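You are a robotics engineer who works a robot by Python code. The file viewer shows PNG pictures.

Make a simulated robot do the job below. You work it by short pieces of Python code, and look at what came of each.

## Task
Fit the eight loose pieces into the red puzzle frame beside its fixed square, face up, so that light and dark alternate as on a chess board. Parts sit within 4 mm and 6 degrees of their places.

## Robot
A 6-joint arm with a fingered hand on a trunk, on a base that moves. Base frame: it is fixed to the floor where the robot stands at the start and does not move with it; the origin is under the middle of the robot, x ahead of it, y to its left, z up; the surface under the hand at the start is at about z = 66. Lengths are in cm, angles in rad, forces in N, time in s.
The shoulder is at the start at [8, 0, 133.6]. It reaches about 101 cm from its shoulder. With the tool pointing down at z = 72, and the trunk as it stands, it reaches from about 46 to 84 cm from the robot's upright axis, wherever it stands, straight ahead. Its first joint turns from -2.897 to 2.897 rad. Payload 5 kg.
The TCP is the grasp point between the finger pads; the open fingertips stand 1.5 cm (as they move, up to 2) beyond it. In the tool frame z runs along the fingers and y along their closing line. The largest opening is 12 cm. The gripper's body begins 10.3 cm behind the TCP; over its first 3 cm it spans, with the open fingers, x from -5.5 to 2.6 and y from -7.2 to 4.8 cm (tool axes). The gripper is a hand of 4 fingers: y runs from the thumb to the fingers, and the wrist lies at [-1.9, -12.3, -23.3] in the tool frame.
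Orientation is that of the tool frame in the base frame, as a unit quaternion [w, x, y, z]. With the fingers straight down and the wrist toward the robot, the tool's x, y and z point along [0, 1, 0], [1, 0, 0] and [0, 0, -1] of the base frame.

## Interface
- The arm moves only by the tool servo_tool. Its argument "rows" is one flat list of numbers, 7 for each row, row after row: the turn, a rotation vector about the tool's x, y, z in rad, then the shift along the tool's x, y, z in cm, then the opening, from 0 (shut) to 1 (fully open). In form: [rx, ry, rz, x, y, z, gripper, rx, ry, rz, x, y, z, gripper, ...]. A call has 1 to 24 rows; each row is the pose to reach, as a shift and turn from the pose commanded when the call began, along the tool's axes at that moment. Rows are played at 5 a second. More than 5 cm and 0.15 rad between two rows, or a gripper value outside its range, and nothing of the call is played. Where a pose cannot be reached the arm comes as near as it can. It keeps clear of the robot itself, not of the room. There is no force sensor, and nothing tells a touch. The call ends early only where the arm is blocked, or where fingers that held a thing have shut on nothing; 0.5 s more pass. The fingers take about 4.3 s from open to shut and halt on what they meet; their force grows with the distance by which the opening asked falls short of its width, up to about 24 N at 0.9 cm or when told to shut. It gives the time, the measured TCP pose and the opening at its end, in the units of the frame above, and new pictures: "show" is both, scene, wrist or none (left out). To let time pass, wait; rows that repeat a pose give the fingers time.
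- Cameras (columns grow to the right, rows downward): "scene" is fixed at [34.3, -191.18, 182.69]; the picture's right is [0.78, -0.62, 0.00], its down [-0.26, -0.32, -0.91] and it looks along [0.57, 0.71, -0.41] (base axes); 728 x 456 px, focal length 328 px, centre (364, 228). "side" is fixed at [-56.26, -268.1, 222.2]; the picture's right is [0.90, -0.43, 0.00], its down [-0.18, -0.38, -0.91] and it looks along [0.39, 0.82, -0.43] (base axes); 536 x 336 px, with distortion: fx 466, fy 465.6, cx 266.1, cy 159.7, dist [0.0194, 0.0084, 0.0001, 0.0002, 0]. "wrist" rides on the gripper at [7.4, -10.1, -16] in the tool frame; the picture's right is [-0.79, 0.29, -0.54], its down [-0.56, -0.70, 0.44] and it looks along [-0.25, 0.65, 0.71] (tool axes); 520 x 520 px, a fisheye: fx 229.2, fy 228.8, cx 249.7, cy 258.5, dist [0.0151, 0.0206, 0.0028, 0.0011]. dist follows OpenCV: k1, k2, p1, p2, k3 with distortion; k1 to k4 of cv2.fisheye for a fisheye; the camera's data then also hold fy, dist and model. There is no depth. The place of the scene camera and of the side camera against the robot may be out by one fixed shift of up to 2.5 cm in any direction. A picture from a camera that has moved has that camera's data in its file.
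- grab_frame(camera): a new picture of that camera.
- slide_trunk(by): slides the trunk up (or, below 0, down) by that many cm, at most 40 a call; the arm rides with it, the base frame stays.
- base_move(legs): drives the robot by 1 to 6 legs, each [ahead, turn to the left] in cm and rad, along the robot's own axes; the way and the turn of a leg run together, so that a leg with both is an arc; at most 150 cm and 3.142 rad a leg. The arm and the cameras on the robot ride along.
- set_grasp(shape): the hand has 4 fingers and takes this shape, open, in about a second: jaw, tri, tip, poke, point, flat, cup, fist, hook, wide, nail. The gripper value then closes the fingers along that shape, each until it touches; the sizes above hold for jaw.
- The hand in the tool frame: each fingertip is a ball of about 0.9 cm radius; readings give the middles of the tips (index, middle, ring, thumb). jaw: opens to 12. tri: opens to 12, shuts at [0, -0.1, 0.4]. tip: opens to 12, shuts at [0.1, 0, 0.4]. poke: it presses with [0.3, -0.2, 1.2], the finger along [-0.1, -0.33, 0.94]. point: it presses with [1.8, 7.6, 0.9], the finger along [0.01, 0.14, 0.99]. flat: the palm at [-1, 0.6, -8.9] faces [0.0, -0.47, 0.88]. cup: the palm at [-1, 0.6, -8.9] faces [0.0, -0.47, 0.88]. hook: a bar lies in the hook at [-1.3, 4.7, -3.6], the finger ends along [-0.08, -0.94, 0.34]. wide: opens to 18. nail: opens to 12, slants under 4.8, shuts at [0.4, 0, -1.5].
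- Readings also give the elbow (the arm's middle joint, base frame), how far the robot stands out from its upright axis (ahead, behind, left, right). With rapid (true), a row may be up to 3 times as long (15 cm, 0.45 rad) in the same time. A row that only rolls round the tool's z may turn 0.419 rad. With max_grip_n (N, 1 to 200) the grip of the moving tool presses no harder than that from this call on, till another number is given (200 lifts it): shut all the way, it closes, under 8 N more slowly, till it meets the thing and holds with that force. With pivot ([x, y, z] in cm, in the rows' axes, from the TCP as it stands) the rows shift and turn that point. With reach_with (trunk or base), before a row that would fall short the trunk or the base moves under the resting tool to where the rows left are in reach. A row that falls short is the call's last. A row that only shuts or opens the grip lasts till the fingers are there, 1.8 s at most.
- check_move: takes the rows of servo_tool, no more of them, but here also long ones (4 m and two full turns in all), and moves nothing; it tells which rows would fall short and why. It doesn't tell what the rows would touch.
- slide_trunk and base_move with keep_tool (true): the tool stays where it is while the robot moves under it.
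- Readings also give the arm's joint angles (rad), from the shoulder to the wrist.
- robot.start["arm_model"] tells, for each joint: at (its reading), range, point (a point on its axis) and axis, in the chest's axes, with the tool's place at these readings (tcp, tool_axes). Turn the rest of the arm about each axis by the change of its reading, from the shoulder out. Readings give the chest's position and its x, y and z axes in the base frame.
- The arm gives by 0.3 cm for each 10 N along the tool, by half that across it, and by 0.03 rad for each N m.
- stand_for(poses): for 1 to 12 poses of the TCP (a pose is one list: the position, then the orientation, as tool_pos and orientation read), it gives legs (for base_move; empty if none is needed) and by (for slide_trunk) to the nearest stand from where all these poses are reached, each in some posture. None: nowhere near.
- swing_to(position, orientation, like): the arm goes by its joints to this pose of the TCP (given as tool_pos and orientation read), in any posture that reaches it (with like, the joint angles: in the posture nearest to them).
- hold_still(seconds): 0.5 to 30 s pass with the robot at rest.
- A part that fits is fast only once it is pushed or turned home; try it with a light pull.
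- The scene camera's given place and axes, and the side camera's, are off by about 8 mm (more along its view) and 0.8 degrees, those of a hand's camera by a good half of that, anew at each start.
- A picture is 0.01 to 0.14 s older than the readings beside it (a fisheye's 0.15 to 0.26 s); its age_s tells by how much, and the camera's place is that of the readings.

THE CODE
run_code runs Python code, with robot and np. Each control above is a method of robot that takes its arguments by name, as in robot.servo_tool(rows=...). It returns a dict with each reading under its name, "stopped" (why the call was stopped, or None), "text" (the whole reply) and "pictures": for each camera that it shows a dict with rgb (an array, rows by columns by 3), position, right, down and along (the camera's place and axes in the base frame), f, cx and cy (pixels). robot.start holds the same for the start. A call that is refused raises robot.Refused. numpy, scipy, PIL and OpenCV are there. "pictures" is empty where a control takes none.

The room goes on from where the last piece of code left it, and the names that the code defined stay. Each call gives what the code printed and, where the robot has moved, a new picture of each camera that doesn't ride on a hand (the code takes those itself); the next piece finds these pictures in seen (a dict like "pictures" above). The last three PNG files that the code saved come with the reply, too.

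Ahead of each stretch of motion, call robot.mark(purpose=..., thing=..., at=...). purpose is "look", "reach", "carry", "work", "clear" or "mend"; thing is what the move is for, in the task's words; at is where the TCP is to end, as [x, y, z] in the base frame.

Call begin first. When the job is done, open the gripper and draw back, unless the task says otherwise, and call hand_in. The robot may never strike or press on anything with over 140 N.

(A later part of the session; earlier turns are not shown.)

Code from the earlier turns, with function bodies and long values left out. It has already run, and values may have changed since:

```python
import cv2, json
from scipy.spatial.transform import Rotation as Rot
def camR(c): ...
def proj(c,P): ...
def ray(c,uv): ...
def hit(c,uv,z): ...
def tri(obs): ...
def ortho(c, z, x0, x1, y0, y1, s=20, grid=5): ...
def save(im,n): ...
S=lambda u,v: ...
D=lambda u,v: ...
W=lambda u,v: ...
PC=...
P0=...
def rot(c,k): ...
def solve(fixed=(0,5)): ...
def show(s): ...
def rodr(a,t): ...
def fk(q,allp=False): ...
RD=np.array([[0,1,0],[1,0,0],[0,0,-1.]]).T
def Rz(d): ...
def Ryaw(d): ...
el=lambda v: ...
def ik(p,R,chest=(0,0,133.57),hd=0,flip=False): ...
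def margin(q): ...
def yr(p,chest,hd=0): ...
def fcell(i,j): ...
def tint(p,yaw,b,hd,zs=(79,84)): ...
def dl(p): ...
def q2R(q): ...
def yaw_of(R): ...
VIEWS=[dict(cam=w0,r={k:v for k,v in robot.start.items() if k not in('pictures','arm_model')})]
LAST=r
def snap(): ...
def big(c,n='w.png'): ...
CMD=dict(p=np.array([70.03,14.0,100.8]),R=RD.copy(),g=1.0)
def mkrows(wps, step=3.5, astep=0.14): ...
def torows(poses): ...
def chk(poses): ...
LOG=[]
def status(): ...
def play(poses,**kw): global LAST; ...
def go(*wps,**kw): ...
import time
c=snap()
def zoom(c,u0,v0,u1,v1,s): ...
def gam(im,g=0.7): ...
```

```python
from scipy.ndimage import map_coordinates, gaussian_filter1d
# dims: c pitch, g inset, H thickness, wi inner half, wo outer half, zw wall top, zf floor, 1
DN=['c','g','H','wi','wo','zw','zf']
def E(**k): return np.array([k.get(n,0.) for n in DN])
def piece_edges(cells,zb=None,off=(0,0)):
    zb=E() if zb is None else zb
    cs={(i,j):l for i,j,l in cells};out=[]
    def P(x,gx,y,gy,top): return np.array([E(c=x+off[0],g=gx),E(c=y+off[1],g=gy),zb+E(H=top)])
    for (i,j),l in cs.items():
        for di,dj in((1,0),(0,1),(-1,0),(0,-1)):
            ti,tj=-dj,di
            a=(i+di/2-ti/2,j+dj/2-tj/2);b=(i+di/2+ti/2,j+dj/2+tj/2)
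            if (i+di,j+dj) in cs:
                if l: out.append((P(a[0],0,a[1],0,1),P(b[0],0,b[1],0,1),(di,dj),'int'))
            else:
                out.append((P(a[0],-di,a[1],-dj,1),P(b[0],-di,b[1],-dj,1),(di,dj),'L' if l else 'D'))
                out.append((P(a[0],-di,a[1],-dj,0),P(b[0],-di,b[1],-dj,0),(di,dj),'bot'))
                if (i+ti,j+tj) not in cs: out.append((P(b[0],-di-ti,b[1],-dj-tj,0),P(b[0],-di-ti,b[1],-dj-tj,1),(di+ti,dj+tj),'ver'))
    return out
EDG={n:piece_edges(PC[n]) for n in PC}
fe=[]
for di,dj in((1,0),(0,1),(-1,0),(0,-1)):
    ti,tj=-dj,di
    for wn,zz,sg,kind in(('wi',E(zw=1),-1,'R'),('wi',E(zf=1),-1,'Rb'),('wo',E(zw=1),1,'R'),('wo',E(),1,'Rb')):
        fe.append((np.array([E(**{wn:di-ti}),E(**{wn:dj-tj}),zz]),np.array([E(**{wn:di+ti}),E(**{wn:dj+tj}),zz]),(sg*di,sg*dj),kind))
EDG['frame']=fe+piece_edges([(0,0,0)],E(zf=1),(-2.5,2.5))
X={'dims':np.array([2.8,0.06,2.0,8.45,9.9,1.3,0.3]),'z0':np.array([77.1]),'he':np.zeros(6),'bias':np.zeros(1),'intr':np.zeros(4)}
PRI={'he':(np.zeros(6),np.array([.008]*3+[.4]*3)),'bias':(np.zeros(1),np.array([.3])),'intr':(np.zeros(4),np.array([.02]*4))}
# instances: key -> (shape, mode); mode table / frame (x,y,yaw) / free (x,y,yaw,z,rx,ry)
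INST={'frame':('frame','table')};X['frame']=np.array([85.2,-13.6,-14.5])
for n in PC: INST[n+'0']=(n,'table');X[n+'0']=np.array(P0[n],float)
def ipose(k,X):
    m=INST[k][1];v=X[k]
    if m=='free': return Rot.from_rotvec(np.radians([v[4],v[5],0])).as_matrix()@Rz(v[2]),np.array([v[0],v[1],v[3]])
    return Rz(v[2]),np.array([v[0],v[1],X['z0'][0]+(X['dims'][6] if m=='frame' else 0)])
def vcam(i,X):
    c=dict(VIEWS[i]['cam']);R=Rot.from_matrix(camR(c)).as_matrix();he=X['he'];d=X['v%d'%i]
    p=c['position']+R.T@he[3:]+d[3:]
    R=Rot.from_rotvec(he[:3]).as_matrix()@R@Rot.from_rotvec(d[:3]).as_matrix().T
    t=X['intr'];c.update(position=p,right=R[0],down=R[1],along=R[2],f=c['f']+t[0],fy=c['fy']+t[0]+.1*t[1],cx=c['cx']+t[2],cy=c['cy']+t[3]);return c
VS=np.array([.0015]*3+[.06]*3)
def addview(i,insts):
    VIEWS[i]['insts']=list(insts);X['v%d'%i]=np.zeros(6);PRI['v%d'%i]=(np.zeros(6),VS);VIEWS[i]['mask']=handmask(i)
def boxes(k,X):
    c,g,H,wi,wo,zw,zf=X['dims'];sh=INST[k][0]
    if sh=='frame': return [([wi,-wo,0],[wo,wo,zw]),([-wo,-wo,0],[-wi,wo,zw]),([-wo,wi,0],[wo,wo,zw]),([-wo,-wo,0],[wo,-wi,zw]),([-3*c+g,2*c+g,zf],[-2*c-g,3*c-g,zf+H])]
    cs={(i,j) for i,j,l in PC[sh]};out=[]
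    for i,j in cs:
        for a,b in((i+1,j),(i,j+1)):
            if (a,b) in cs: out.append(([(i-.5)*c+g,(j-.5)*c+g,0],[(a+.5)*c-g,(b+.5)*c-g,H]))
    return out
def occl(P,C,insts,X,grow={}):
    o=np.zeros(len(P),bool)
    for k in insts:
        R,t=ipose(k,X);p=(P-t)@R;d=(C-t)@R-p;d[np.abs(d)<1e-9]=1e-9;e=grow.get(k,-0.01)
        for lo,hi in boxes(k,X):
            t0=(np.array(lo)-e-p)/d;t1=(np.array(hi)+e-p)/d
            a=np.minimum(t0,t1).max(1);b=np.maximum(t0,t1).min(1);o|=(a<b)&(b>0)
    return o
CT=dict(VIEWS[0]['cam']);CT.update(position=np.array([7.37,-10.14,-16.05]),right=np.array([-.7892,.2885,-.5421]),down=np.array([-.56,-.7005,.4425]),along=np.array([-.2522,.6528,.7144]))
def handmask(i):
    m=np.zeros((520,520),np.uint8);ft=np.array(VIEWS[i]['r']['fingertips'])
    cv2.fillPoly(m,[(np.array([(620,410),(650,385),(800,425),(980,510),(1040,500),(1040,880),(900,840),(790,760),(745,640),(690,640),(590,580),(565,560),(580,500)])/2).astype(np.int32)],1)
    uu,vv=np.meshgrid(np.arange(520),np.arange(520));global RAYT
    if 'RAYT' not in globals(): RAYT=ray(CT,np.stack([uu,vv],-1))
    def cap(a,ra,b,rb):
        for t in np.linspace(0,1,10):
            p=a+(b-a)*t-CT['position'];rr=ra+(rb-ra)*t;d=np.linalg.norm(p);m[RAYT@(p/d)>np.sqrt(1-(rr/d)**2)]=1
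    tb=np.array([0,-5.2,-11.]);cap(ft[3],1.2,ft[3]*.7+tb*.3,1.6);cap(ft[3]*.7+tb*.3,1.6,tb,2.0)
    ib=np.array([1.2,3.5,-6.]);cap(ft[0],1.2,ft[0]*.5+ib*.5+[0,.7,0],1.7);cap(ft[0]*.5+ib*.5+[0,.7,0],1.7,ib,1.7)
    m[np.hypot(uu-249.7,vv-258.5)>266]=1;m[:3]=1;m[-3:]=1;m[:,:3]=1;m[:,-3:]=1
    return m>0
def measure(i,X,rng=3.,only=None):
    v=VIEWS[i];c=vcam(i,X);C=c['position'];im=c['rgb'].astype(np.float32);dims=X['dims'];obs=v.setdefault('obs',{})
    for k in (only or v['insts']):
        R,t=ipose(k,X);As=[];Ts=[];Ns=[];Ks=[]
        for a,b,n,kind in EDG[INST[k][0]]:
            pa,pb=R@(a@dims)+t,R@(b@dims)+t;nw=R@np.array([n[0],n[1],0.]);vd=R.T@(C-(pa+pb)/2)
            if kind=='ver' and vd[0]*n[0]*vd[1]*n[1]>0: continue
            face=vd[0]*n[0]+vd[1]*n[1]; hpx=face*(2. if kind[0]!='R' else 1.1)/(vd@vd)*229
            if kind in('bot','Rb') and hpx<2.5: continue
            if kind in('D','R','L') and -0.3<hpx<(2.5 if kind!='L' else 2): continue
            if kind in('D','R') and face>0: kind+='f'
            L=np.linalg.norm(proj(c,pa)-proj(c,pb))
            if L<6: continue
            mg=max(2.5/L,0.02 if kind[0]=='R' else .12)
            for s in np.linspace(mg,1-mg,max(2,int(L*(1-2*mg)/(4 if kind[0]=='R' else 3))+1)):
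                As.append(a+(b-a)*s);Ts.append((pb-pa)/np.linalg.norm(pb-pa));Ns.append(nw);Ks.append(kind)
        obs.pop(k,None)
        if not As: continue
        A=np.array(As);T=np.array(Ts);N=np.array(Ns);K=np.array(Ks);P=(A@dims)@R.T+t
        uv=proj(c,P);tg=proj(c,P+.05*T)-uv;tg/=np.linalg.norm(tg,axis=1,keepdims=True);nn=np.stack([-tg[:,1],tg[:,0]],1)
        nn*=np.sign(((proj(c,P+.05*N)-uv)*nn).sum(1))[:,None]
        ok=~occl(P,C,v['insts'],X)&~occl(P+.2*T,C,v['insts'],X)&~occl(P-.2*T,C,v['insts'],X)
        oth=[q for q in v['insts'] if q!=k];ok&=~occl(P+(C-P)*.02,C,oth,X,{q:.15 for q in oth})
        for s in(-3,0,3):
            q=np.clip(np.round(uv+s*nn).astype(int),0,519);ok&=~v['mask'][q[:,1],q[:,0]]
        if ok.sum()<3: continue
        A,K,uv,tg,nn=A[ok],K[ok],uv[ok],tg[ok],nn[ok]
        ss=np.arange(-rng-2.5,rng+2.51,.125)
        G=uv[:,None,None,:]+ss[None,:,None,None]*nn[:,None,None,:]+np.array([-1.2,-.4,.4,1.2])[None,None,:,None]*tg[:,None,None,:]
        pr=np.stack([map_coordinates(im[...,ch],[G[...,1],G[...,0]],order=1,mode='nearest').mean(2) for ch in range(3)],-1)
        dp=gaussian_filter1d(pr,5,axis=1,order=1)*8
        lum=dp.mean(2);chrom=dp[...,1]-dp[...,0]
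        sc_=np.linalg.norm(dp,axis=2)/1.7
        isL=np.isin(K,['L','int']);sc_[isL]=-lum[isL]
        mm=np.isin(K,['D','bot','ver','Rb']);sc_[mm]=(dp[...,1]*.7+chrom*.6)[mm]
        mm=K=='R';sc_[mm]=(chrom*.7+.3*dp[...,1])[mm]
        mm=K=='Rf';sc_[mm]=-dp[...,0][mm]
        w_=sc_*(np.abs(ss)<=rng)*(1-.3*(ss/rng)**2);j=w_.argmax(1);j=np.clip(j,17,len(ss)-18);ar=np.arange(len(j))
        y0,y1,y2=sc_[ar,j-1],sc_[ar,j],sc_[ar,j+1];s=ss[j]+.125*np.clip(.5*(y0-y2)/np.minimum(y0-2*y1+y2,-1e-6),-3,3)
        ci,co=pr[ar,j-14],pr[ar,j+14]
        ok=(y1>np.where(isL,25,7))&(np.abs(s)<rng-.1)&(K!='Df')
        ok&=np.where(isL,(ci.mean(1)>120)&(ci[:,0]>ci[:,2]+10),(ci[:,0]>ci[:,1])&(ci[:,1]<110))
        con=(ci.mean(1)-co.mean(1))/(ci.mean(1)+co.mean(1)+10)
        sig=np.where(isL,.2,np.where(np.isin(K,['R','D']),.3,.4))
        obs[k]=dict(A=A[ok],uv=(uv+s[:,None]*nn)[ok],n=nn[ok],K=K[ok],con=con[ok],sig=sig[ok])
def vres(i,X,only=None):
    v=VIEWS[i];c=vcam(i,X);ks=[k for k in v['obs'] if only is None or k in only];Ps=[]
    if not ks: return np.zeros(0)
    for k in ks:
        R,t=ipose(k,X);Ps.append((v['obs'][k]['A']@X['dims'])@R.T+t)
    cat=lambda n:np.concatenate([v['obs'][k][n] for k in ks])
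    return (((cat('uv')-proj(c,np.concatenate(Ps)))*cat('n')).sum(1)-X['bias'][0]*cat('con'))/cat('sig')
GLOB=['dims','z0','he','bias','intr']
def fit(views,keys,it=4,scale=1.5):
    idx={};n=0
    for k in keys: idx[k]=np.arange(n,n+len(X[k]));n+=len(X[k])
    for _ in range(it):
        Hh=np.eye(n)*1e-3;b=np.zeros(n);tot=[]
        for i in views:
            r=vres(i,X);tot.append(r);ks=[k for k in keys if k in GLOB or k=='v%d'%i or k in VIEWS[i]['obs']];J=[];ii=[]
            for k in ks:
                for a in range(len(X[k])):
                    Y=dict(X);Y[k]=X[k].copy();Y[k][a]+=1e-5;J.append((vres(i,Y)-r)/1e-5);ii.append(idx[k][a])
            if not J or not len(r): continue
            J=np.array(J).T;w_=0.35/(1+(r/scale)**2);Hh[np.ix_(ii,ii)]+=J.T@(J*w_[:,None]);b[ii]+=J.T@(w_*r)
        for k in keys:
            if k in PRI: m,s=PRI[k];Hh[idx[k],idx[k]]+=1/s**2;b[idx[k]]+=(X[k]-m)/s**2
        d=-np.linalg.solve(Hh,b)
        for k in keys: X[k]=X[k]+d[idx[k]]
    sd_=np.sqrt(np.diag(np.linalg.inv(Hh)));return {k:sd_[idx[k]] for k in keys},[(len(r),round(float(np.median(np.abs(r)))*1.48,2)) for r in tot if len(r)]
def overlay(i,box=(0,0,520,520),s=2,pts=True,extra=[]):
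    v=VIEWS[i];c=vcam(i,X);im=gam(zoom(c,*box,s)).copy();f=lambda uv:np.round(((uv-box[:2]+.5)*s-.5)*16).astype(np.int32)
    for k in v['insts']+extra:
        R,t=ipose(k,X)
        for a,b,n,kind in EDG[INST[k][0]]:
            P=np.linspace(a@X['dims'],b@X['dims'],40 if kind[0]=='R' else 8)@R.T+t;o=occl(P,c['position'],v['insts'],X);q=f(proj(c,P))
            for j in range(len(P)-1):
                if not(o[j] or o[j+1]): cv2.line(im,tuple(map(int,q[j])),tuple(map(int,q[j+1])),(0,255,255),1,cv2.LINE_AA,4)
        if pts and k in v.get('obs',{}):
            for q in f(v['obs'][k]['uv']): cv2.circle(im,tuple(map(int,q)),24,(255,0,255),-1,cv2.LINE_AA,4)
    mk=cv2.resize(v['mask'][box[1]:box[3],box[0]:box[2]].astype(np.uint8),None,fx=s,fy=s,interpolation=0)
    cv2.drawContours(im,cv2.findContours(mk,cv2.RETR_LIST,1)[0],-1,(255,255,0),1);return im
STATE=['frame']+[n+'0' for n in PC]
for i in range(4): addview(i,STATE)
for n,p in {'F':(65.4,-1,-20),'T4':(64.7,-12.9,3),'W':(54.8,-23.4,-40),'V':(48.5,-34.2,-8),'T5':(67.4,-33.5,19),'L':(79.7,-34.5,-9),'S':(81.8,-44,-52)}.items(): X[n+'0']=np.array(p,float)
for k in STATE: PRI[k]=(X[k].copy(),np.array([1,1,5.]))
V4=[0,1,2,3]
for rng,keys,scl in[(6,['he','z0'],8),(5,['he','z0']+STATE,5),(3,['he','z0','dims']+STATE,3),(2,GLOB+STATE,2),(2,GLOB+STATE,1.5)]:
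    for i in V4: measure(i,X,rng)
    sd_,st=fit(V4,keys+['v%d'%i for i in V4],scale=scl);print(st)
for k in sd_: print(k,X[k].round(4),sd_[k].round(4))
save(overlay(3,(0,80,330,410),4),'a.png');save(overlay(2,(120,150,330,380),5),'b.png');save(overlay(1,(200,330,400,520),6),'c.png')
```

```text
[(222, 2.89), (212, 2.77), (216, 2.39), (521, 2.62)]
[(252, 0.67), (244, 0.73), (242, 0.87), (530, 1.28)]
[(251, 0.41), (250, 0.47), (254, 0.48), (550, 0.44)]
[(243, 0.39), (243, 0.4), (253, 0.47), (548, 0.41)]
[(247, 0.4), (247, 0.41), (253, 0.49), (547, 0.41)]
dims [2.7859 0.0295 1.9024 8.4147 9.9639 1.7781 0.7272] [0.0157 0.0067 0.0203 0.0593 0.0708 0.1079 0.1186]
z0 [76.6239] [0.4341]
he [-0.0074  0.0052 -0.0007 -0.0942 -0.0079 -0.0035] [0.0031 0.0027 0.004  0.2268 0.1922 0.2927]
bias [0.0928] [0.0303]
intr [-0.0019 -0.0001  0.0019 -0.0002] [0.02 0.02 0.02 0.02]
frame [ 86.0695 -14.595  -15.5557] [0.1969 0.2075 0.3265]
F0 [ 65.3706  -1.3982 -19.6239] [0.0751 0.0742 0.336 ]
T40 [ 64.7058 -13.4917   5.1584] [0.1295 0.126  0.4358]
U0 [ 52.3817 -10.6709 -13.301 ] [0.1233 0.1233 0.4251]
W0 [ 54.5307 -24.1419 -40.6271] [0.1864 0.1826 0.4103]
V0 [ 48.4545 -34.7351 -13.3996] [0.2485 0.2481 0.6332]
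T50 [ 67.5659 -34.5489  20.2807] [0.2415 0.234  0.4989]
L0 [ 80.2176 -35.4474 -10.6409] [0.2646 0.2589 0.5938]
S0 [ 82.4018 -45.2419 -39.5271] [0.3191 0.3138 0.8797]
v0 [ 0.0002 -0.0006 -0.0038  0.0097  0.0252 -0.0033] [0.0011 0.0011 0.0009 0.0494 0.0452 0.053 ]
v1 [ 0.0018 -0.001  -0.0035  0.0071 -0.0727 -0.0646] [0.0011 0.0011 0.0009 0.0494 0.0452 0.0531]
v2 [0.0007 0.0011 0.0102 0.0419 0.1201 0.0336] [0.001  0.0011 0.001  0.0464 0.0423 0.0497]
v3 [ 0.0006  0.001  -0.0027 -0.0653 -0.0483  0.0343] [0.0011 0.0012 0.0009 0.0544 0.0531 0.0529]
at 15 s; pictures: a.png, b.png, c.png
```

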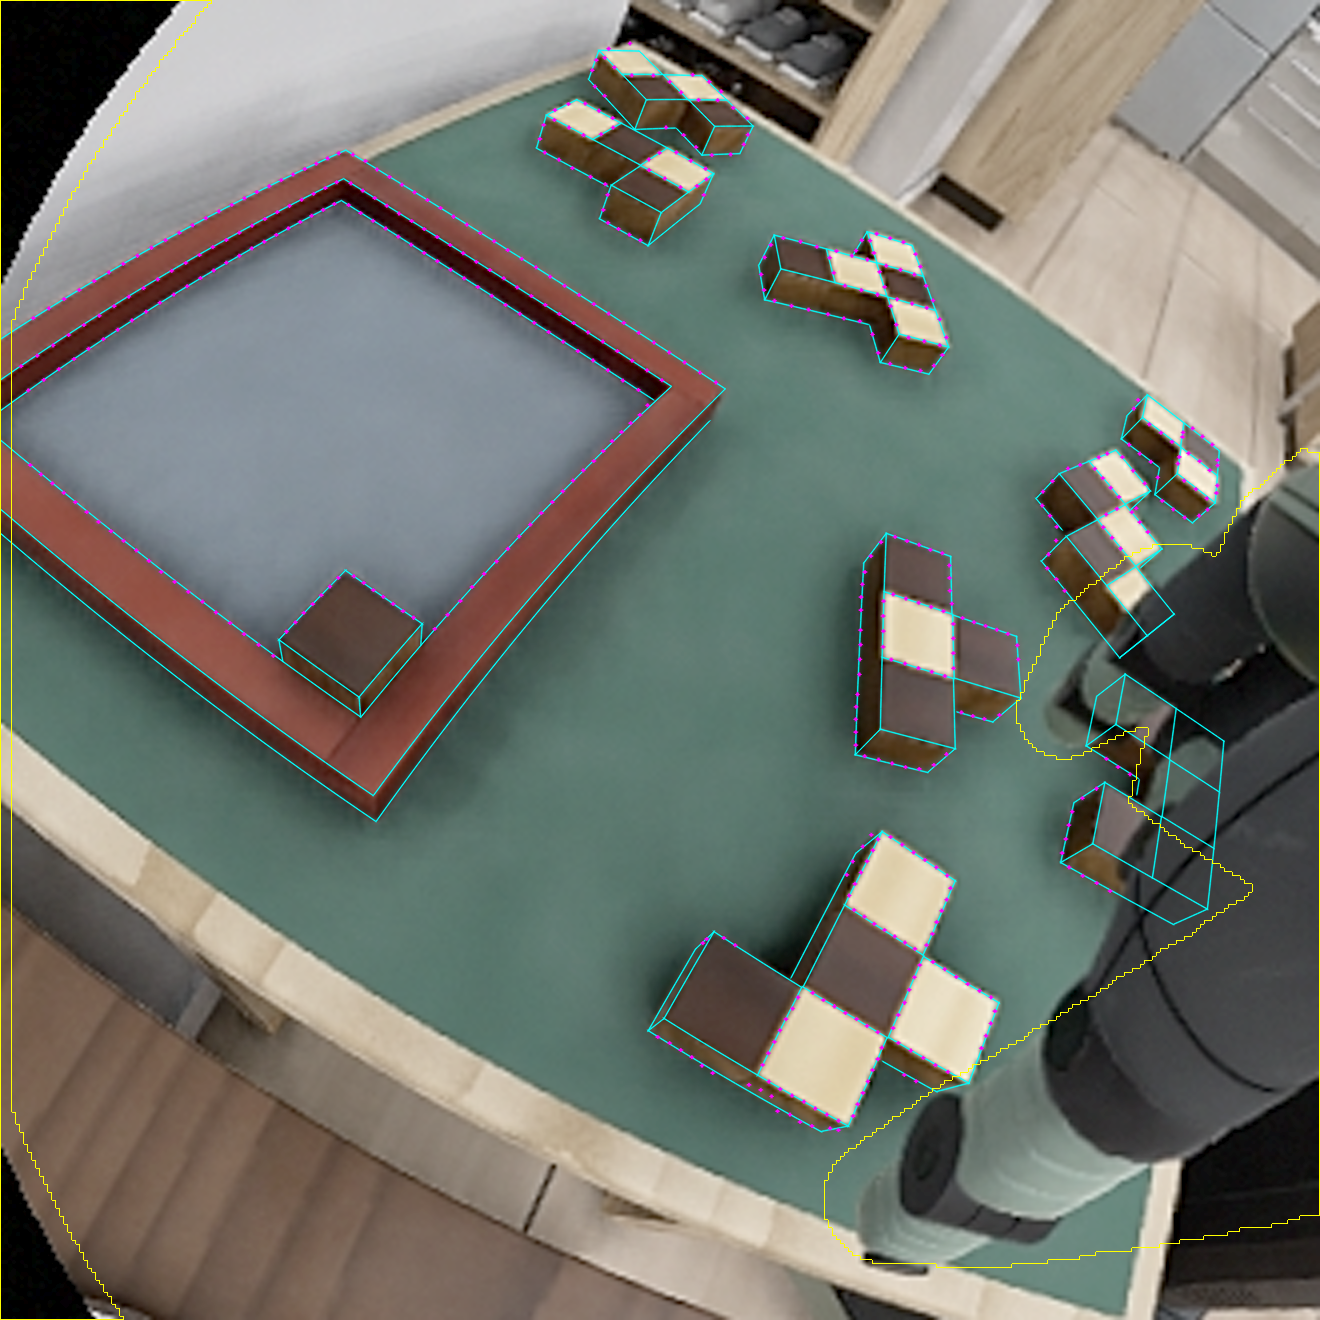

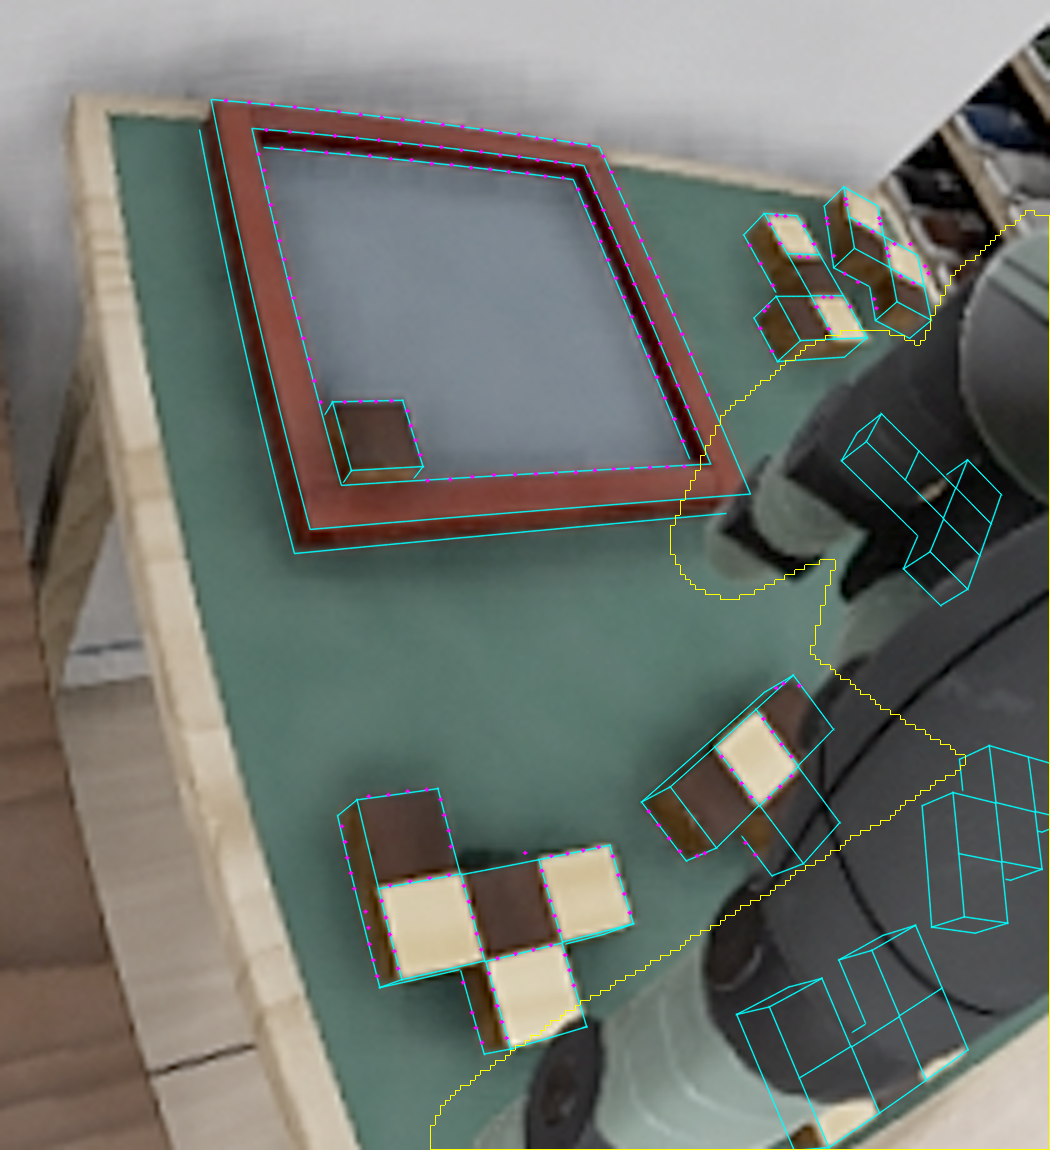

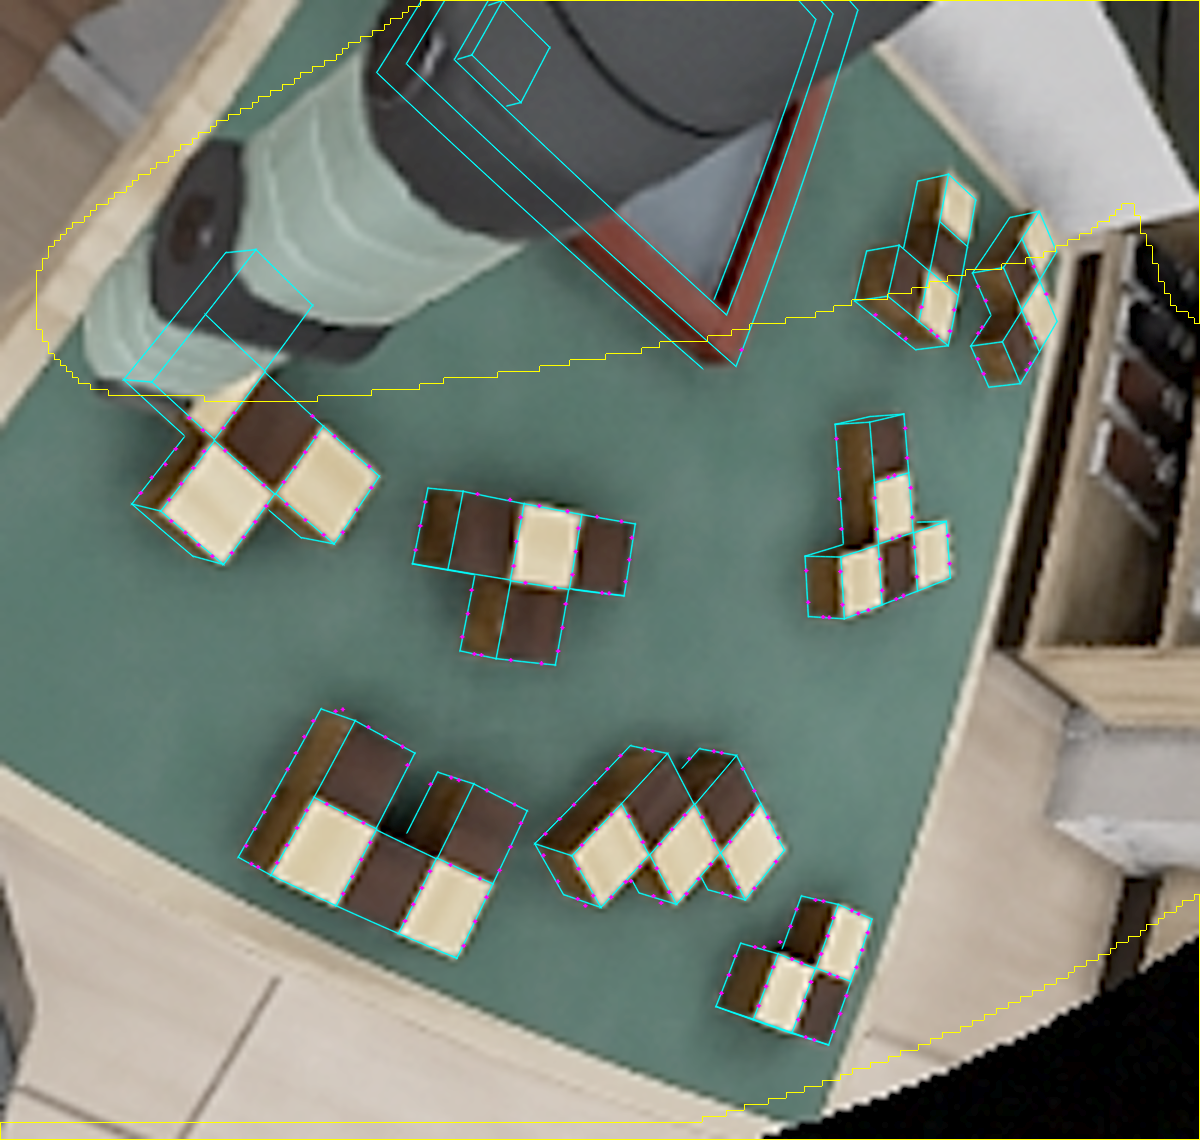

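```python
c=snap();addview(4,STATE);X['v4']=X['v3'].copy()
print({a:b for a,b in c.items() if a!='rgb'});print({a:b for a,b in VIEWS[3]['cam'].items() if a!='rgb'})
measure(4,X,3);print(fit([4],['v4']));print(X['v3'].round(4),X['v4'].round(4))
def tipview(i,s=10,h=30):
    v=VIEWS[i];ims=[];ct=tcam()
    for f in(0,3):
        p=np.array(v['r']['fingertips'][f]);u=np.round(proj(ct,p)).astype(int);box=(u[0]-h,u[1]-h,u[0]+h,u[1]+h)
        im=gam(zoom(v['cam'],*box,s)).copy();d=p-ct['position'];d/=np.linalg.norm(d);a=np.cross(d,[0,0,1]);a/=np.linalg.norm(a);b=np.cross(d,a)
        for t in np.arange(0,6.28,.15):
            q=(proj(ct,p+.9*(a*np.cos(t)+b*np.sin(t)))-box[:2]+.5)*s-.5;cv2.circle(im,tuple(map(int,np.round(q))),1,(255,0,0),-1)
        ims.append(im)
    return np.hstack(ims)
def tcam():
    c=dict(CT);R=Rot.from_matrix(camR(c)).as_matrix();he=X['he'];p=c['position']+R.T@he[3:];R=Rot.from_rotvec(he[:3]).as_matrix()@R;t=X['intr']
    c.update(position=p,right=R[0],down=R[1],along=R[2],f=c['f']+t[0],fy=c['fy']+t[0]+.1*t[1],cx=c['cx']+t[2],cy=c['cy']+t[3]);return c
save(np.vstack([tipview(4),tipview(2)]),'a.png')
def fkpose(r):
    p,R=fk(np.array(r['joint angles']));Rc=np.array(r['chest axes']).T;return Rc@p+r['chest position'],Rc@R
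def campose(c):
    R=Rot.from_matrix(camR(c)).as_matrix().T@Rot.from_matrix(camR(CT)).as_matrix();return c['position']-R@CT['position'],R
for v in VIEWS:
    R0=q2R(v['r']['orientation']);p0=np.array(v['r']['tool_pos'])
    print([((p-p0).round(2),Rot.from_matrix(R@R0.T).as_rotvec().round(4)) for p,R in(fkpose(v['r']),campose(v['cam']))])
```

```text
{'position': array([ 75.05,   6.27, 101.14]), 'right': array([-0.8415, -0.0274,  0.5397]), 'down': array([-0.3163,  0.8348, -0.4508]), 'along': array([-0.4382, -0.55  , -0.711 ]), 'f': 229.2, 'cx': 249.7, 'cy': 258.5, 'fy': 228.8, 'dist': array([0.0151, 0.0206, 0.0028, 0.0011]), 'model': 'fisheye', 'age_s': 0.192}
{'position': array([ 75.05,   6.27, 101.14]), 'right': array([-0.8415, -0.0274,  0.5397]), 'down': array([-0.3163,  0.8348, -0.4508]), 'along': array([-0.4382, -0.55  , -0.711 ]), 'f': 229.2, 'cx': 249.7, 'cy': 258.5, 'fy': 228.8, 'dist': array([0.0151, 0.0206, 0.0028, 0.0011]), 'model': 'fisheye', 'age_s': 0.192}
({'v4': array([0.00047085, 0.00045612, 0.00035463, 0.01762557, 0.01096333,
       0.01662513])}, [(542, 0.42)])
[ 0.0006  0.001  -0.0027 -0.0653 -0.0483  0.0343] [ 0.0006  0.001  -0.0027 -0.0668 -0.0477  0.0341]
[(array([ 0.04, -0.05,  0.1 ]), array([ 0.0017, -0.0004,  0.0012])), (array([0.03, 0.03, 0.02]), array([0.0014, 0.0012, 0.0011]))]
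[(array([-0.04, -0.07, -0.01]), array([-0.0009,  0.001 ,  0.0003])), (array([-0.04,  0.14,  0.12]), array([-0.0022,  0.0016, -0.0006]))]
[(array([-0.14, -0.06, -0.06]), array([-0.0009, -0.0005,  0.0025])), (array([-0.17,  0.04, -0.  ]), array([-0.0007, -0.0003,  0.0004]))]
[(array([-0.13, -0.1 ,  0.03]), array([-0.0021, -0.0016, -0.0003])), (array([-0.15,  0.03,  0.06]), array([-0.0022, -0.0002, -0.001 ]))]
[(array([-0.13, -0.1 ,  0.03]), array([-0.0021, -0.0016, -0.0003])), (array([-0.15,  0.03,  0.06]), array([-0.0022, -0.0002, -0.001 ]))]
at 15 s; pictures: a.png
```

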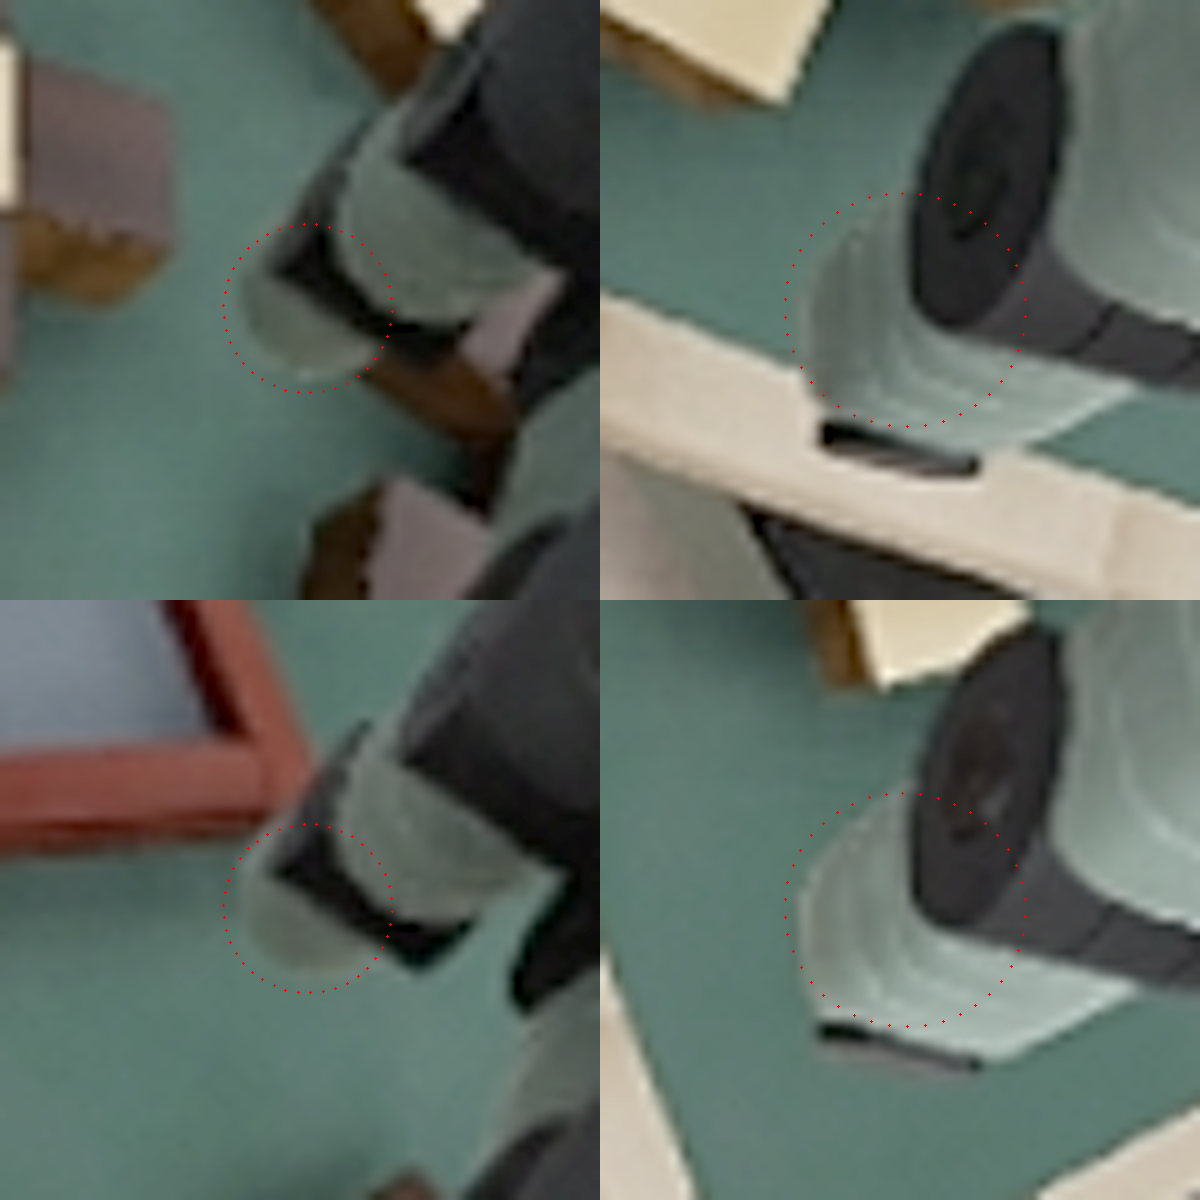

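```python
import inspect
VIEWS.pop(4)
def toolpose(i):
    c=vcam(i,X);ct=tcam();R=camR(c).T@camR(ct);return c['position']-R@ct['position'],R
def rep(vs):
    for i in vs:
        p,R=toolpose(i);v=VIEWS[i];p0,R0=campose(v['cam'])
        print(i,'tcp',p.round(2),'yaw %.2f'%yaw_of(R),'vs reading',(p-p0).round(2),np.degrees(Rot.from_matrix(R@R0.T).as_rotvec()).round(2),'tool axes',np.degrees(Rot.from_matrix(R0.T@R).as_rotvec()).round(2))
XS={k:v.copy() for k,v in X.items()}
for i in V4: PRI['v%d'%i]=(np.zeros(6),np.array([.006]*3+[.15]*3))
for k in STATE: PRI.pop(k)
for _ in range(2):
    for i in V4: measure(i,X,2)
    sd_,st=fit(V4,GLOB+STATE+['v%d'%i for i in V4]);print(st)
for k in sd_: print(k,X[k].round(4),sd_[k].round(4))
rep(V4)
PRI['intr']=(np.zeros(4),np.array([2.]*4));X1={k:v.copy() for k,v in X.items()}
sd_,st=fit(V4,GLOB+STATE+['v%d'%i for i in V4]);print(st)
for k in GLOB: print(k,X[k].round(4),sd_[k].round(4))
rep(V4)
X.update(X1);PRI['intr']=(np.zeros(4),np.array([.02]*4))
save(tipview(3),'a.png')
```

```text
[(247, 0.34), (247, 0.34), (253, 0.32), (546, 0.38)]
[(247, 0.34), (247, 0.37), (253, 0.34), (545, 0.39)]
dims [ 2.8228  0.032   1.9216  8.5441 10.116   1.7276  0.6584] [0.0358 0.0068 0.0297 0.114  0.1353 0.1144 0.1229]
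z0 [76.3003] [0.5782]
he [-0.005   0.0022 -0.0021 -0.1595 -0.1076 -0.0377] [0.0048 0.0043 0.0058 0.2639 0.2251 0.306 ]
bias [0.0928] [0.0299]
intr [-0.0012  0.0002 -0.0001 -0.0003] [0.02 0.02 0.02 0.02]
frame [ 86.3252 -15.0713 -15.685 ] [0.3929 0.3952 0.4729]
F0 [ 65.3651  -1.592  -19.7608] [0.1523 0.1844 0.4781]
T40 [ 64.6514 -13.84     4.9144] [0.2227 0.317  0.553 ]
U0 [ 52.197  -10.9104 -13.6263] [0.225  0.2912 0.5443]
W0 [ 54.3044 -24.5653 -40.932 ] [0.3067 0.4489 0.5354]
V0 [ 48.1035 -35.2591 -13.8128] [0.4092 0.5921 0.7254]
T50 [ 67.4611 -35.1757  20.1972] [0.3855 0.5818 0.6041]
L0 [ 80.2925 -36.1173 -10.7641] [0.456  0.6138 0.6845]
S0 [ 82.4935 -46.065  -38.5854] [0.539  0.7451 0.9436]
v0 [ 0.0005 -0.001  -0.0053  0.0304  0.0397  0.0197] [0.0032 0.0031 0.0031 0.1092 0.1033 0.1181]
v1 [ 0.002  -0.0015 -0.0049  0.018  -0.0867 -0.077 ] [0.0032 0.0031 0.0031 0.1093 0.1034 0.1183]
v2 [-0.      0.0003  0.0139 -0.039   0.1635  0.0601] [0.003  0.0031 0.0031 0.1029 0.092  0.102 ]
v3 [ 0.0005 -0.0004 -0.0024 -0.0094 -0.1165 -0.0028] [0.0031 0.0032 0.003  0.1325 0.1293 0.1337]
0 tcp [ 70.1   14.03 100.81] yaw -0.32 vs reading [ 0.01 -0.01  0.03] [ 0.03 -0.06 -0.31] tool axes [-0.06  0.03  0.31]
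1 tcp [ 69.99  14.06 100.86] yaw -0.32 vs reading [ 0.   -0.11 -0.08] [ 0.11 -0.09 -0.28] tool axes [-0.09  0.11  0.28]
2 tcp [67.01  3.13 94.14] yaw -59.52 vs reading [0.13 0.14 0.06] [-0.    0.02  0.8 ] tool axes [ 0.01 -0.01 -0.8 ]
3 tcp [64.95 -1.34 85.11] yaw -108.03 vs reading [-0.02 -0.08 -0.01] [ 0.03 -0.02 -0.14] tool axes [0.03 0.01 0.14]
[(247, 0.33), (247, 0.34), (253, 0.35), (545, 0.36)]
dims [ 2.8172  0.0322  1.922   8.5318 10.1022  1.7079  0.6391] [0.0367 0.0068 0.0303 0.1159 0.1375 0.116  0.1246]
z0 [76.4236] [0.581]
he [-0.0061  0.0024 -0.0028 -0.098  -0.115   0.0129] [0.0056 0.0052 0.0061 0.267  0.2302 0.3075]
bias [0.0959] [0.0301]
intr [-0.8888  1.2367  0.0316 -0.3701] [0.5304 1.7653 0.9717 1.0239]
0 tcp [ 70.11  14.06 100.82] yaw -0.28 vs reading [0.02 0.02 0.03] [ 0.1  -0.08 -0.26] tool axes [-0.08  0.1   0.26]
1 tcp [ 70.    14.08 100.87] yaw -0.28 vs reading [ 0.02 -0.08 -0.07] [ 0.18 -0.11 -0.24] tool axes [-0.11  0.18  0.24]
2 tcp [67.    3.13 94.11] yaw -59.54 vs reading [0.13 0.14 0.04] [0.01 0.05 0.79] tool axes [ 0.03 -0.04 -0.79]
3 tcp [64.91 -1.32 85.12] yaw -108.10 vs reading [-0.06 -0.06  0.  ] [ 0.05  0.06 -0.21] tool axes [ 0.03 -0.07  0.21]
at 15 s; pictures: a.png
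```

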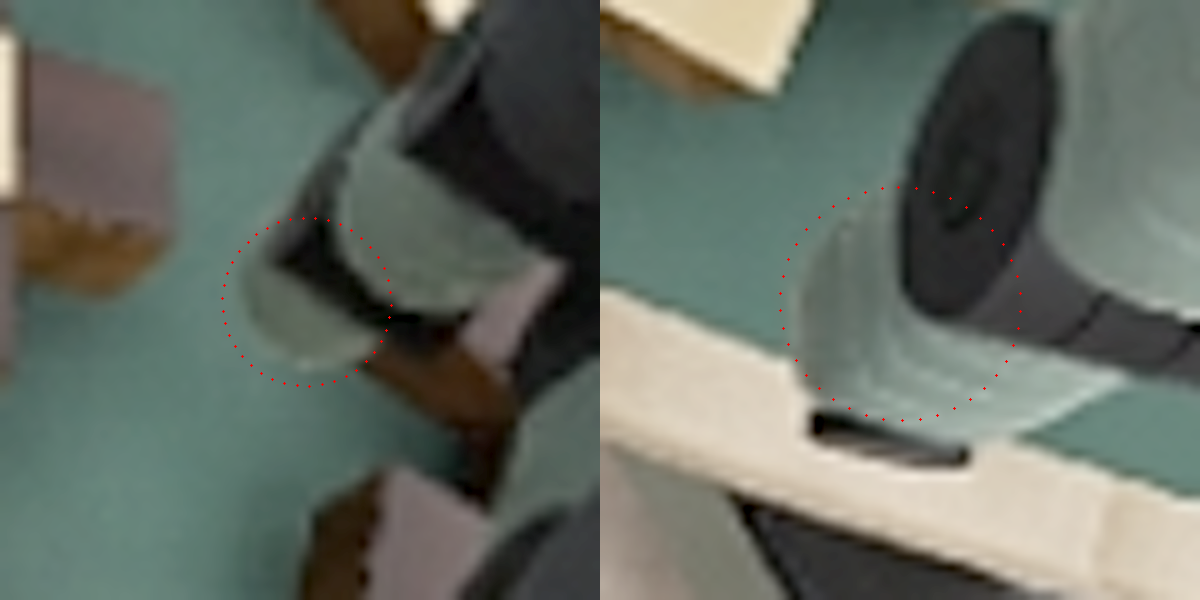

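```python
def vcam(i,X):
    v=VIEWS[i];c=dict(v['cam']);he=X['he'];d=X['v%d'%i];p,Rt=v['tp'];tw=v['tw']*d[6]
    Rt=Rot.from_rotvec(tw[:3]).as_matrix()@Rt;p=p+tw[3:]+Rt@CT['position'];R=RCT@Rt.T
    p=p+R.T@he[3:]+d[3:6]
    R=Rot.from_rotvec(he[:3]).as_matrix()@R@Rot.from_rotvec(d[:3]).as_matrix().T
    t=X['intr'];c.update(position=p,right=R[0],down=R[1],along=R[2],f=c['f']+t[0],fy=c['fy']+t[0]+.1*t[1],cx=c['cx']+t[2],cy=c['cy']+t[3]);return c
RCT=Rot.from_matrix(camR(CT)).as_matrix()
VS=np.array([.001]*3+[.045]*3+[.15])
def addview(i,insts,tw=np.zeros(6)):
    v=VIEWS[i];ps=[(np.array(v['r']['tool_pos']),q2R(v['r']['orientation'])),fkpose(v['r']),campose(v['cam'])]
    v['tp']=(np.average([p for p,R in ps],0,[1,.5,1]),Rot.from_matrix(np.array([R for p,R in ps])).mean([1,.8,1]).as_matrix());v['tw']=np.array(tw,float)
    v['insts']=list(insts);X['v%d'%i]=np.zeros(7);PRI['v%d'%i]=(np.r_[np.zeros(6),.05],VS);v['mask']=handmask(i)
def handmask(i):
    m=np.zeros((520,520),np.uint8);ft=np.array(VIEWS[i]['r']['fingertips'])
    cv2.fillPoly(m,[(np.array([(620,410),(650,385),(800,425),(980,510),(1040,500),(1040,880),(900,840),(790,760),(745,640),(640,710),(545,640),(565,560),(580,500)])/2).astype(np.int32)],1)
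    uu,vv=np.meshgrid(np.arange(520),np.arange(520))
    def cap(a,ra,b,rb):
        for t in np.linspace(0,1,10):
            p=a+(b-a)*t-CT['position'];rr=ra+(rb-ra)*t;d=np.linalg.norm(p);m[RAYT@(p/d)>np.sqrt(1-(rr/d)**2)]=1
    tb=np.array([0,-4.6,-10.]);cap(ft[3],1.0,ft[3]*.75+tb*.25+[0,-.3,0],1.35);cap(ft[3]*.75+tb*.25+[0,-.3,0],1.35,tb,1.6)
    ib=np.array([1.2,3.5,-6.]);cap(ft[0],1.0,ft[0]*.5+ib*.5+[0,.7,0],1.4);cap(ft[0]*.5+ib*.5+[0,.7,0],1.4,ib,1.5)
    m[np.hypot(uu-249.7,vv-258.5)>266]=1;m[:3]=1;m[-3:]=1;m[:,:3]=1;m[:,-3:]=1
    return m>0
addview(0,STATE);addview(1,STATE);addview(2,STATE,-np.array([0,0,np.radians(-60),-3,-11,-6.8])/8);addview(3,STATE,-np.array([0,0,np.radians(-48),-2,-4.3,-9])/6)
sd_,st=fit(V4,GLOB+STATE+['v%d'%i for i in V4],scale=20)
for _ in range(2):
    for i in V4: measure(i,X,2)
    sd_,st=fit(V4,GLOB+STATE+['v%d'%i for i in V4]);print(st)
for k in sd_: print(k,X[k].round(4),sd_[k].round(4))
rep(V4);print(tcam()['position'])
# colour profiles across the frame's outer face
for i in(2,3):
    c=vcam(i,X);R,t=ipose('frame',X);wo=X['dims'][4]
    for nm,f in(('near',lambda s,z:[-wo,s,z]),('left',lambda s,z:[s,wo,z])):
        print(i,nm)
        for z in np.arange(-.6,2.4,.2):
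            uv=proj(c,np.array([f(s,z) for s in np.linspace(-7,2,40)])@R.T+t)
            print(' %.1f:'%z,[int(map_coordinates(c['rgb'][...,k].astype(float),[uv[:,1],uv[:,0]],order=1).mean()) for k in range(2)],end='')
        print()
for i in V4:
    r=vres(i,X);o=VIEWS[i]['obs'];K=np.concatenate([o[k]['K'] for k in o]);sg=np.concatenate([o[k]['sig'] for k in o])
    print(i,{str(k):(int((K==k).sum()),round(float(np.median((r*sg)[K==k])),2)) for k in set(K)})
```

```text
[(275, 0.36), (274, 0.38), (253, 0.34), (552, 0.4)]
[(275, 0.36), (274, 0.38), (253, 0.33), (552, 0.4)]
dims [ 2.8338  0.032   1.9306  8.5755 10.1502  1.7428  0.6692] [0.0165 0.0065 0.0202 0.061  0.072  0.0943 0.1051]
z0 [76.2083] [0.4362]
he [-0.0045  0.0019 -0.0025 -0.2064 -0.1833 -0.0325] [0.0038 0.0032 0.005  0.2259 0.1939 0.2942]
bias [0.0976] [0.0292]
intr [-0.0012  0.0003 -0.0005 -0.0004] [0.02 0.02 0.02 0.02]
frame [ 86.5796 -15.0449 -15.3897] [0.2241 0.2405 0.4043]
F0 [ 65.4647  -1.6287 -19.4697] [0.0818 0.0739 0.412 ]
T40 [ 64.8121 -13.9305   5.2005] [0.1601 0.1312 0.4972]
U0 [ 52.2982 -11.0484 -13.3765] [0.1496 0.1302 0.4841]
W0 [ 54.4754 -24.749  -40.6737] [0.2357 0.1916 0.4752]
V0 [ 48.2989 -35.5231 -13.5528] [0.3145 0.2632 0.6825]
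T50 [ 67.7351 -35.3356  20.5402] [0.3064 0.2455 0.5509]
L0 [ 80.6396 -36.2064 -10.4063] [0.3262 0.2804 0.5878]
S0 [ 82.8921 -46.1824 -38.1916] [0.3968 0.3375 0.8819]
v0 [-0.0001  0.0001  0.0002  0.0059  0.0073  0.0066  0.05  ] [0.0008 0.0008 0.0008 0.0374 0.0352 0.0404 0.15  ]
v1 [ 0.     -0.     -0.0002 -0.0054 -0.0093 -0.0077  0.05  ] [0.0008 0.0008 0.0008 0.0374 0.0352 0.0404 0.15  ]
v2 [ 1.000e-04  0.000e+00 -0.000e+00  1.400e-03  8.100e-03 -1.300e-03
  1.506e-01] [0.0007 0.0008 0.001  0.0356 0.0351 0.0391 0.0116]
v3 [-0.0002  0.      0.     -0.0018 -0.0061  0.0024  0.0201] [0.0008 0.0009 0.001  0.0418 0.0416 0.0432 0.0102]
0 tcp [ 70.09  14.02 100.8 ] yaw -0.03 vs reading [-0.   -0.02  0.01] [-0.03 -0.04 -0.01] tool axes [-0.04 -0.03  0.01]
1 tcp [ 69.99  14.05 100.86] yaw -0.02 vs reading [ 0.01 -0.11 -0.08] [ 0.07 -0.04  0.02] tool axes [-0.04  0.07 -0.02]
2 tcp [67.01  3.17 94.19] yaw -59.17 vs reading [0.13 0.18 0.12] [0.01 0.   1.16] tool axes [ 0.02  0.   -1.16]
3 tcp [65.04 -1.29 85.12] yaw -107.70 vs reading [ 0.07 -0.04  0.  ] [ 0.03 -0.02  0.19] tool axes [ 0.04  0.01 -0.19]
[  7.64374872 -10.09230516 -16.04241146]
2 near
 -0.6: [42, 52] -0.4: [44, 49] -0.2: [44, 44] 0.0: [43, 37] 0.2: [44, 30] 0.4: [46, 25] 0.6: [49, 23] 0.8: [53, 21] 1.0: [57, 21] 1.2: [60, 20] 1.4: [63, 21] 1.6: [70, 25] 1.8: [80, 33] 2.0: [88, 40] 2.2: [91, 42]
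2 left
 -0.6: [35, 45] -0.4: [36, 42] -0.2: [36, 36] 0.0: [34, 29] 0.2: [33, 23] 0.4: [32, 17] 0.6: [32, 12] 0.8: [34, 10] 1.0: [36, 9] 1.2: [40, 10] 1.4: [47, 13] 1.6: [58, 19] 1.8: [73, 29] 2.0: [87, 40] 2.2: [97, 46]
3 near
 -0.6: [44, 51] -0.4: [45, 48] -0.2: [46, 43] 0.0: [45, 37] 0.2: [46, 32] 0.4: [48, 28] 0.6: [53, 27] 0.8: [57, 27] 1.0: [62, 28] 1.2: [66, 28] 1.4: [72, 31] 1.6: [79, 35] 1.8: [87, 41] 2.0: [94, 45] 2.2: [96, 45]
3 left
 -0.6: [28, 36] -0.4: [30, 34] -0.2: [32, 30] 0.0: [35, 26] 0.2: [37, 22] 0.4: [39, 19] 0.6: [42, 18] 0.8: [44, 18] 1.0: [47, 18] 1.2: [51, 19] 1.4: [57, 20] 1.6: [70, 27] 1.8: [89, 39] 2.0: [105, 50] 2.2: [112, 53]
0 {'R': (9, -0.05), 'L': (86, 0.01), 'D': (34, 0.02), 'bot': (56, 0.0), 'int': (62, -0.03), 'ver': (28, -0.08)}
1 {'R': (9, -0.06), 'L': (85, 0.0), 'D': (34, -0.0), 'bot': (56, -0.0), 'int': (62, -0.02), 'ver': (28, -0.02)}
2 {'Rb': (29, -0.03), 'R': (62, 0.0), 'L': (40, -0.0), 'D': (17, -0.03), 'bot': (32, -0.05), 'int': (36, -0.02), 'ver': (6, -0.05), 'Rf': (31, 0.03)}
3 {'Rb': (46, 0.03), 'R': (92, 0.02), 'L': (111, 0.04), 'D': (47, 0.04), 'bot': (91, -0.02), 'int': (79, -0.04), 'ver': (38, -0.15), 'Rf': (48, 0.0)}
at 15 s; pictures: none, as the robot has not moved
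```

```python
def smooth(wps,step=4.,astep=0.14,sig=0.55):
    # wps (pos, yaw or (yaw,tx,ty), grip[, step]); tilts about the tool's own x,y in degrees
    def dec(R):
        y=yaw_of(R);rv=np.degrees(Rot.from_matrix(Ryaw(y).T@R).as_rotvec());return [y,rv[0],rv[1]]
    pts=[np.r_[CMD['p'],dec(CMD['R']),CMD['g']]];T=[0]
    for wp in wps:
        o=wp[1];o=[o,0,0] if np.isscalar(o) else (dec(o) if np.ndim(o)==2 else o)
        q=np.r_[wp[0],o,pts[-1][6] if wp[2] is None else wp[2]];d=q-pts[-1];st=wp[3] if len(wp)>3 else step
        T.append(T[-1]+max(np.linalg.norm(d[:3])/st,np.radians(np.linalg.norm(d[3:6]))/astep,abs(d[6])/.06,.05));pts.append(q)
    pts=np.array(pts);pad=2*sig;n=int(np.ceil(T[-1]+2*pad));u=np.linspace(-pad,pad,21);w_=np.exp(-u**2/2/sig**2);w_/=w_.sum();out=[]
    for t in np.linspace(-pad,T[-1]+pad,n+1)[1:]:
        q=np.array([np.interp(t+u,T,pts[:,k])@w_ for k in range(7)])
        out.append((q[:3],Ryaw(q[3])@Rot.from_rotvec(np.radians([q[4],q[5],0])).as_matrix(),float(np.clip(q[6],0,1))))
    return out
TW=np.zeros(6)
def go(*wps,**kw):
    global TW
    ps=smooth(wps);a=ps[-3] if len(ps)>2 else (CMD['p'],CMD['R'])
    TW=np.r_[Rot.from_matrix(a[1]@ps[-1][1].T).as_rotvec(),a[0]-ps[-1][0]]*.5
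    return play(ps,**kw)
def look(insts=None,free=[],rngs=(4,2,1.5)):
    snap();i=len(VIEWS)-1;addview(i,insts or STATE,TW);VIEWS[i]['cmd']=dict(CMD)
    for rg in rngs:
        measure(i,X,rg);sd_,st=fit([i],['v%d'%i]+free,scale=rg)
    print('view',i,st,X['v%d'%i].round(4));return i
def bundle(vs=None,show=True):
    vs=list(range(len(VIEWS))) if vs is None else vs
    ks=sorted({k for i in vs for k in VIEWS[i]['obs']})
    sd_,st=fit(vs,GLOB+ks+['v%d'%i for i in vs],it=3)
    if show:
        for k in['dims','z0','he','frame']: print(k,X[k].round(4),sd_[k].round(4))
    return sd_
def ppt(k,i,j):
    R,t=ipose(k,X);return R@np.array([i*X['dims'][0],j*X['dims'][0],X['dims'][2]])+t
yw=X['F0'][2]-90;gp=ppt('F0',0,0);gp=gp-Ryaw(yw)@np.array([0,-.25,0])
robot.mark(purpose='reach',thing='F-shaped piece',at=[*map(float,gp[:2]),77.8])
go(([gp[0],gp[1],80.2],yw,0.85,2.5))
i=look();bundle();rep([i]);print(X['F0'])
save(overlay(i,(130,200,330,420),5),'a.png');save(tipview(i),'b.png')
```

```text
t 16.9 pos [65.33, -1.84, 80.25] err [-0.05  0.02  0.05] yaw -109.45 roterr [-0.09  0.13  0.02] gap 10.33 tips [-0.1, 5.94, 0.53] [0.05, -5.96, 0.32] chest 153.28 stopped None
view 4 [(455, 0.52)] [-1.000e-04  3.000e-04 -8.000e-04  1.383e-01 -9.800e-03  4.600e-03
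 -1.389e-01]
dims [ 2.8243  0.0286  1.9338  8.544  10.1166  1.8112  0.7413] [0.0139 0.0057 0.0167 0.0478 0.0568 0.0615 0.0669]
z0 [76.2994] [0.4261]
he [-0.0036  0.0009 -0.0037 -0.1994 -0.1886 -0.0637] [0.0036 0.003  0.0048 0.2235 0.1931 0.2929]
frame [ 86.4389 -14.9368 -15.4404] [0.1953 0.2108 0.3866]
4 tcp [65.35 -1.97 80.19] yaw -109.56 vs reading [ 0.14  0.1  -0.04] [ 0.02  0.05 -0.  ] tool axes [-0.   -0.05  0.  ]
[ 65.41697172  -1.5852177  -19.53583365]
at 17 s; pictures: scene, side, a.png, b.png
```

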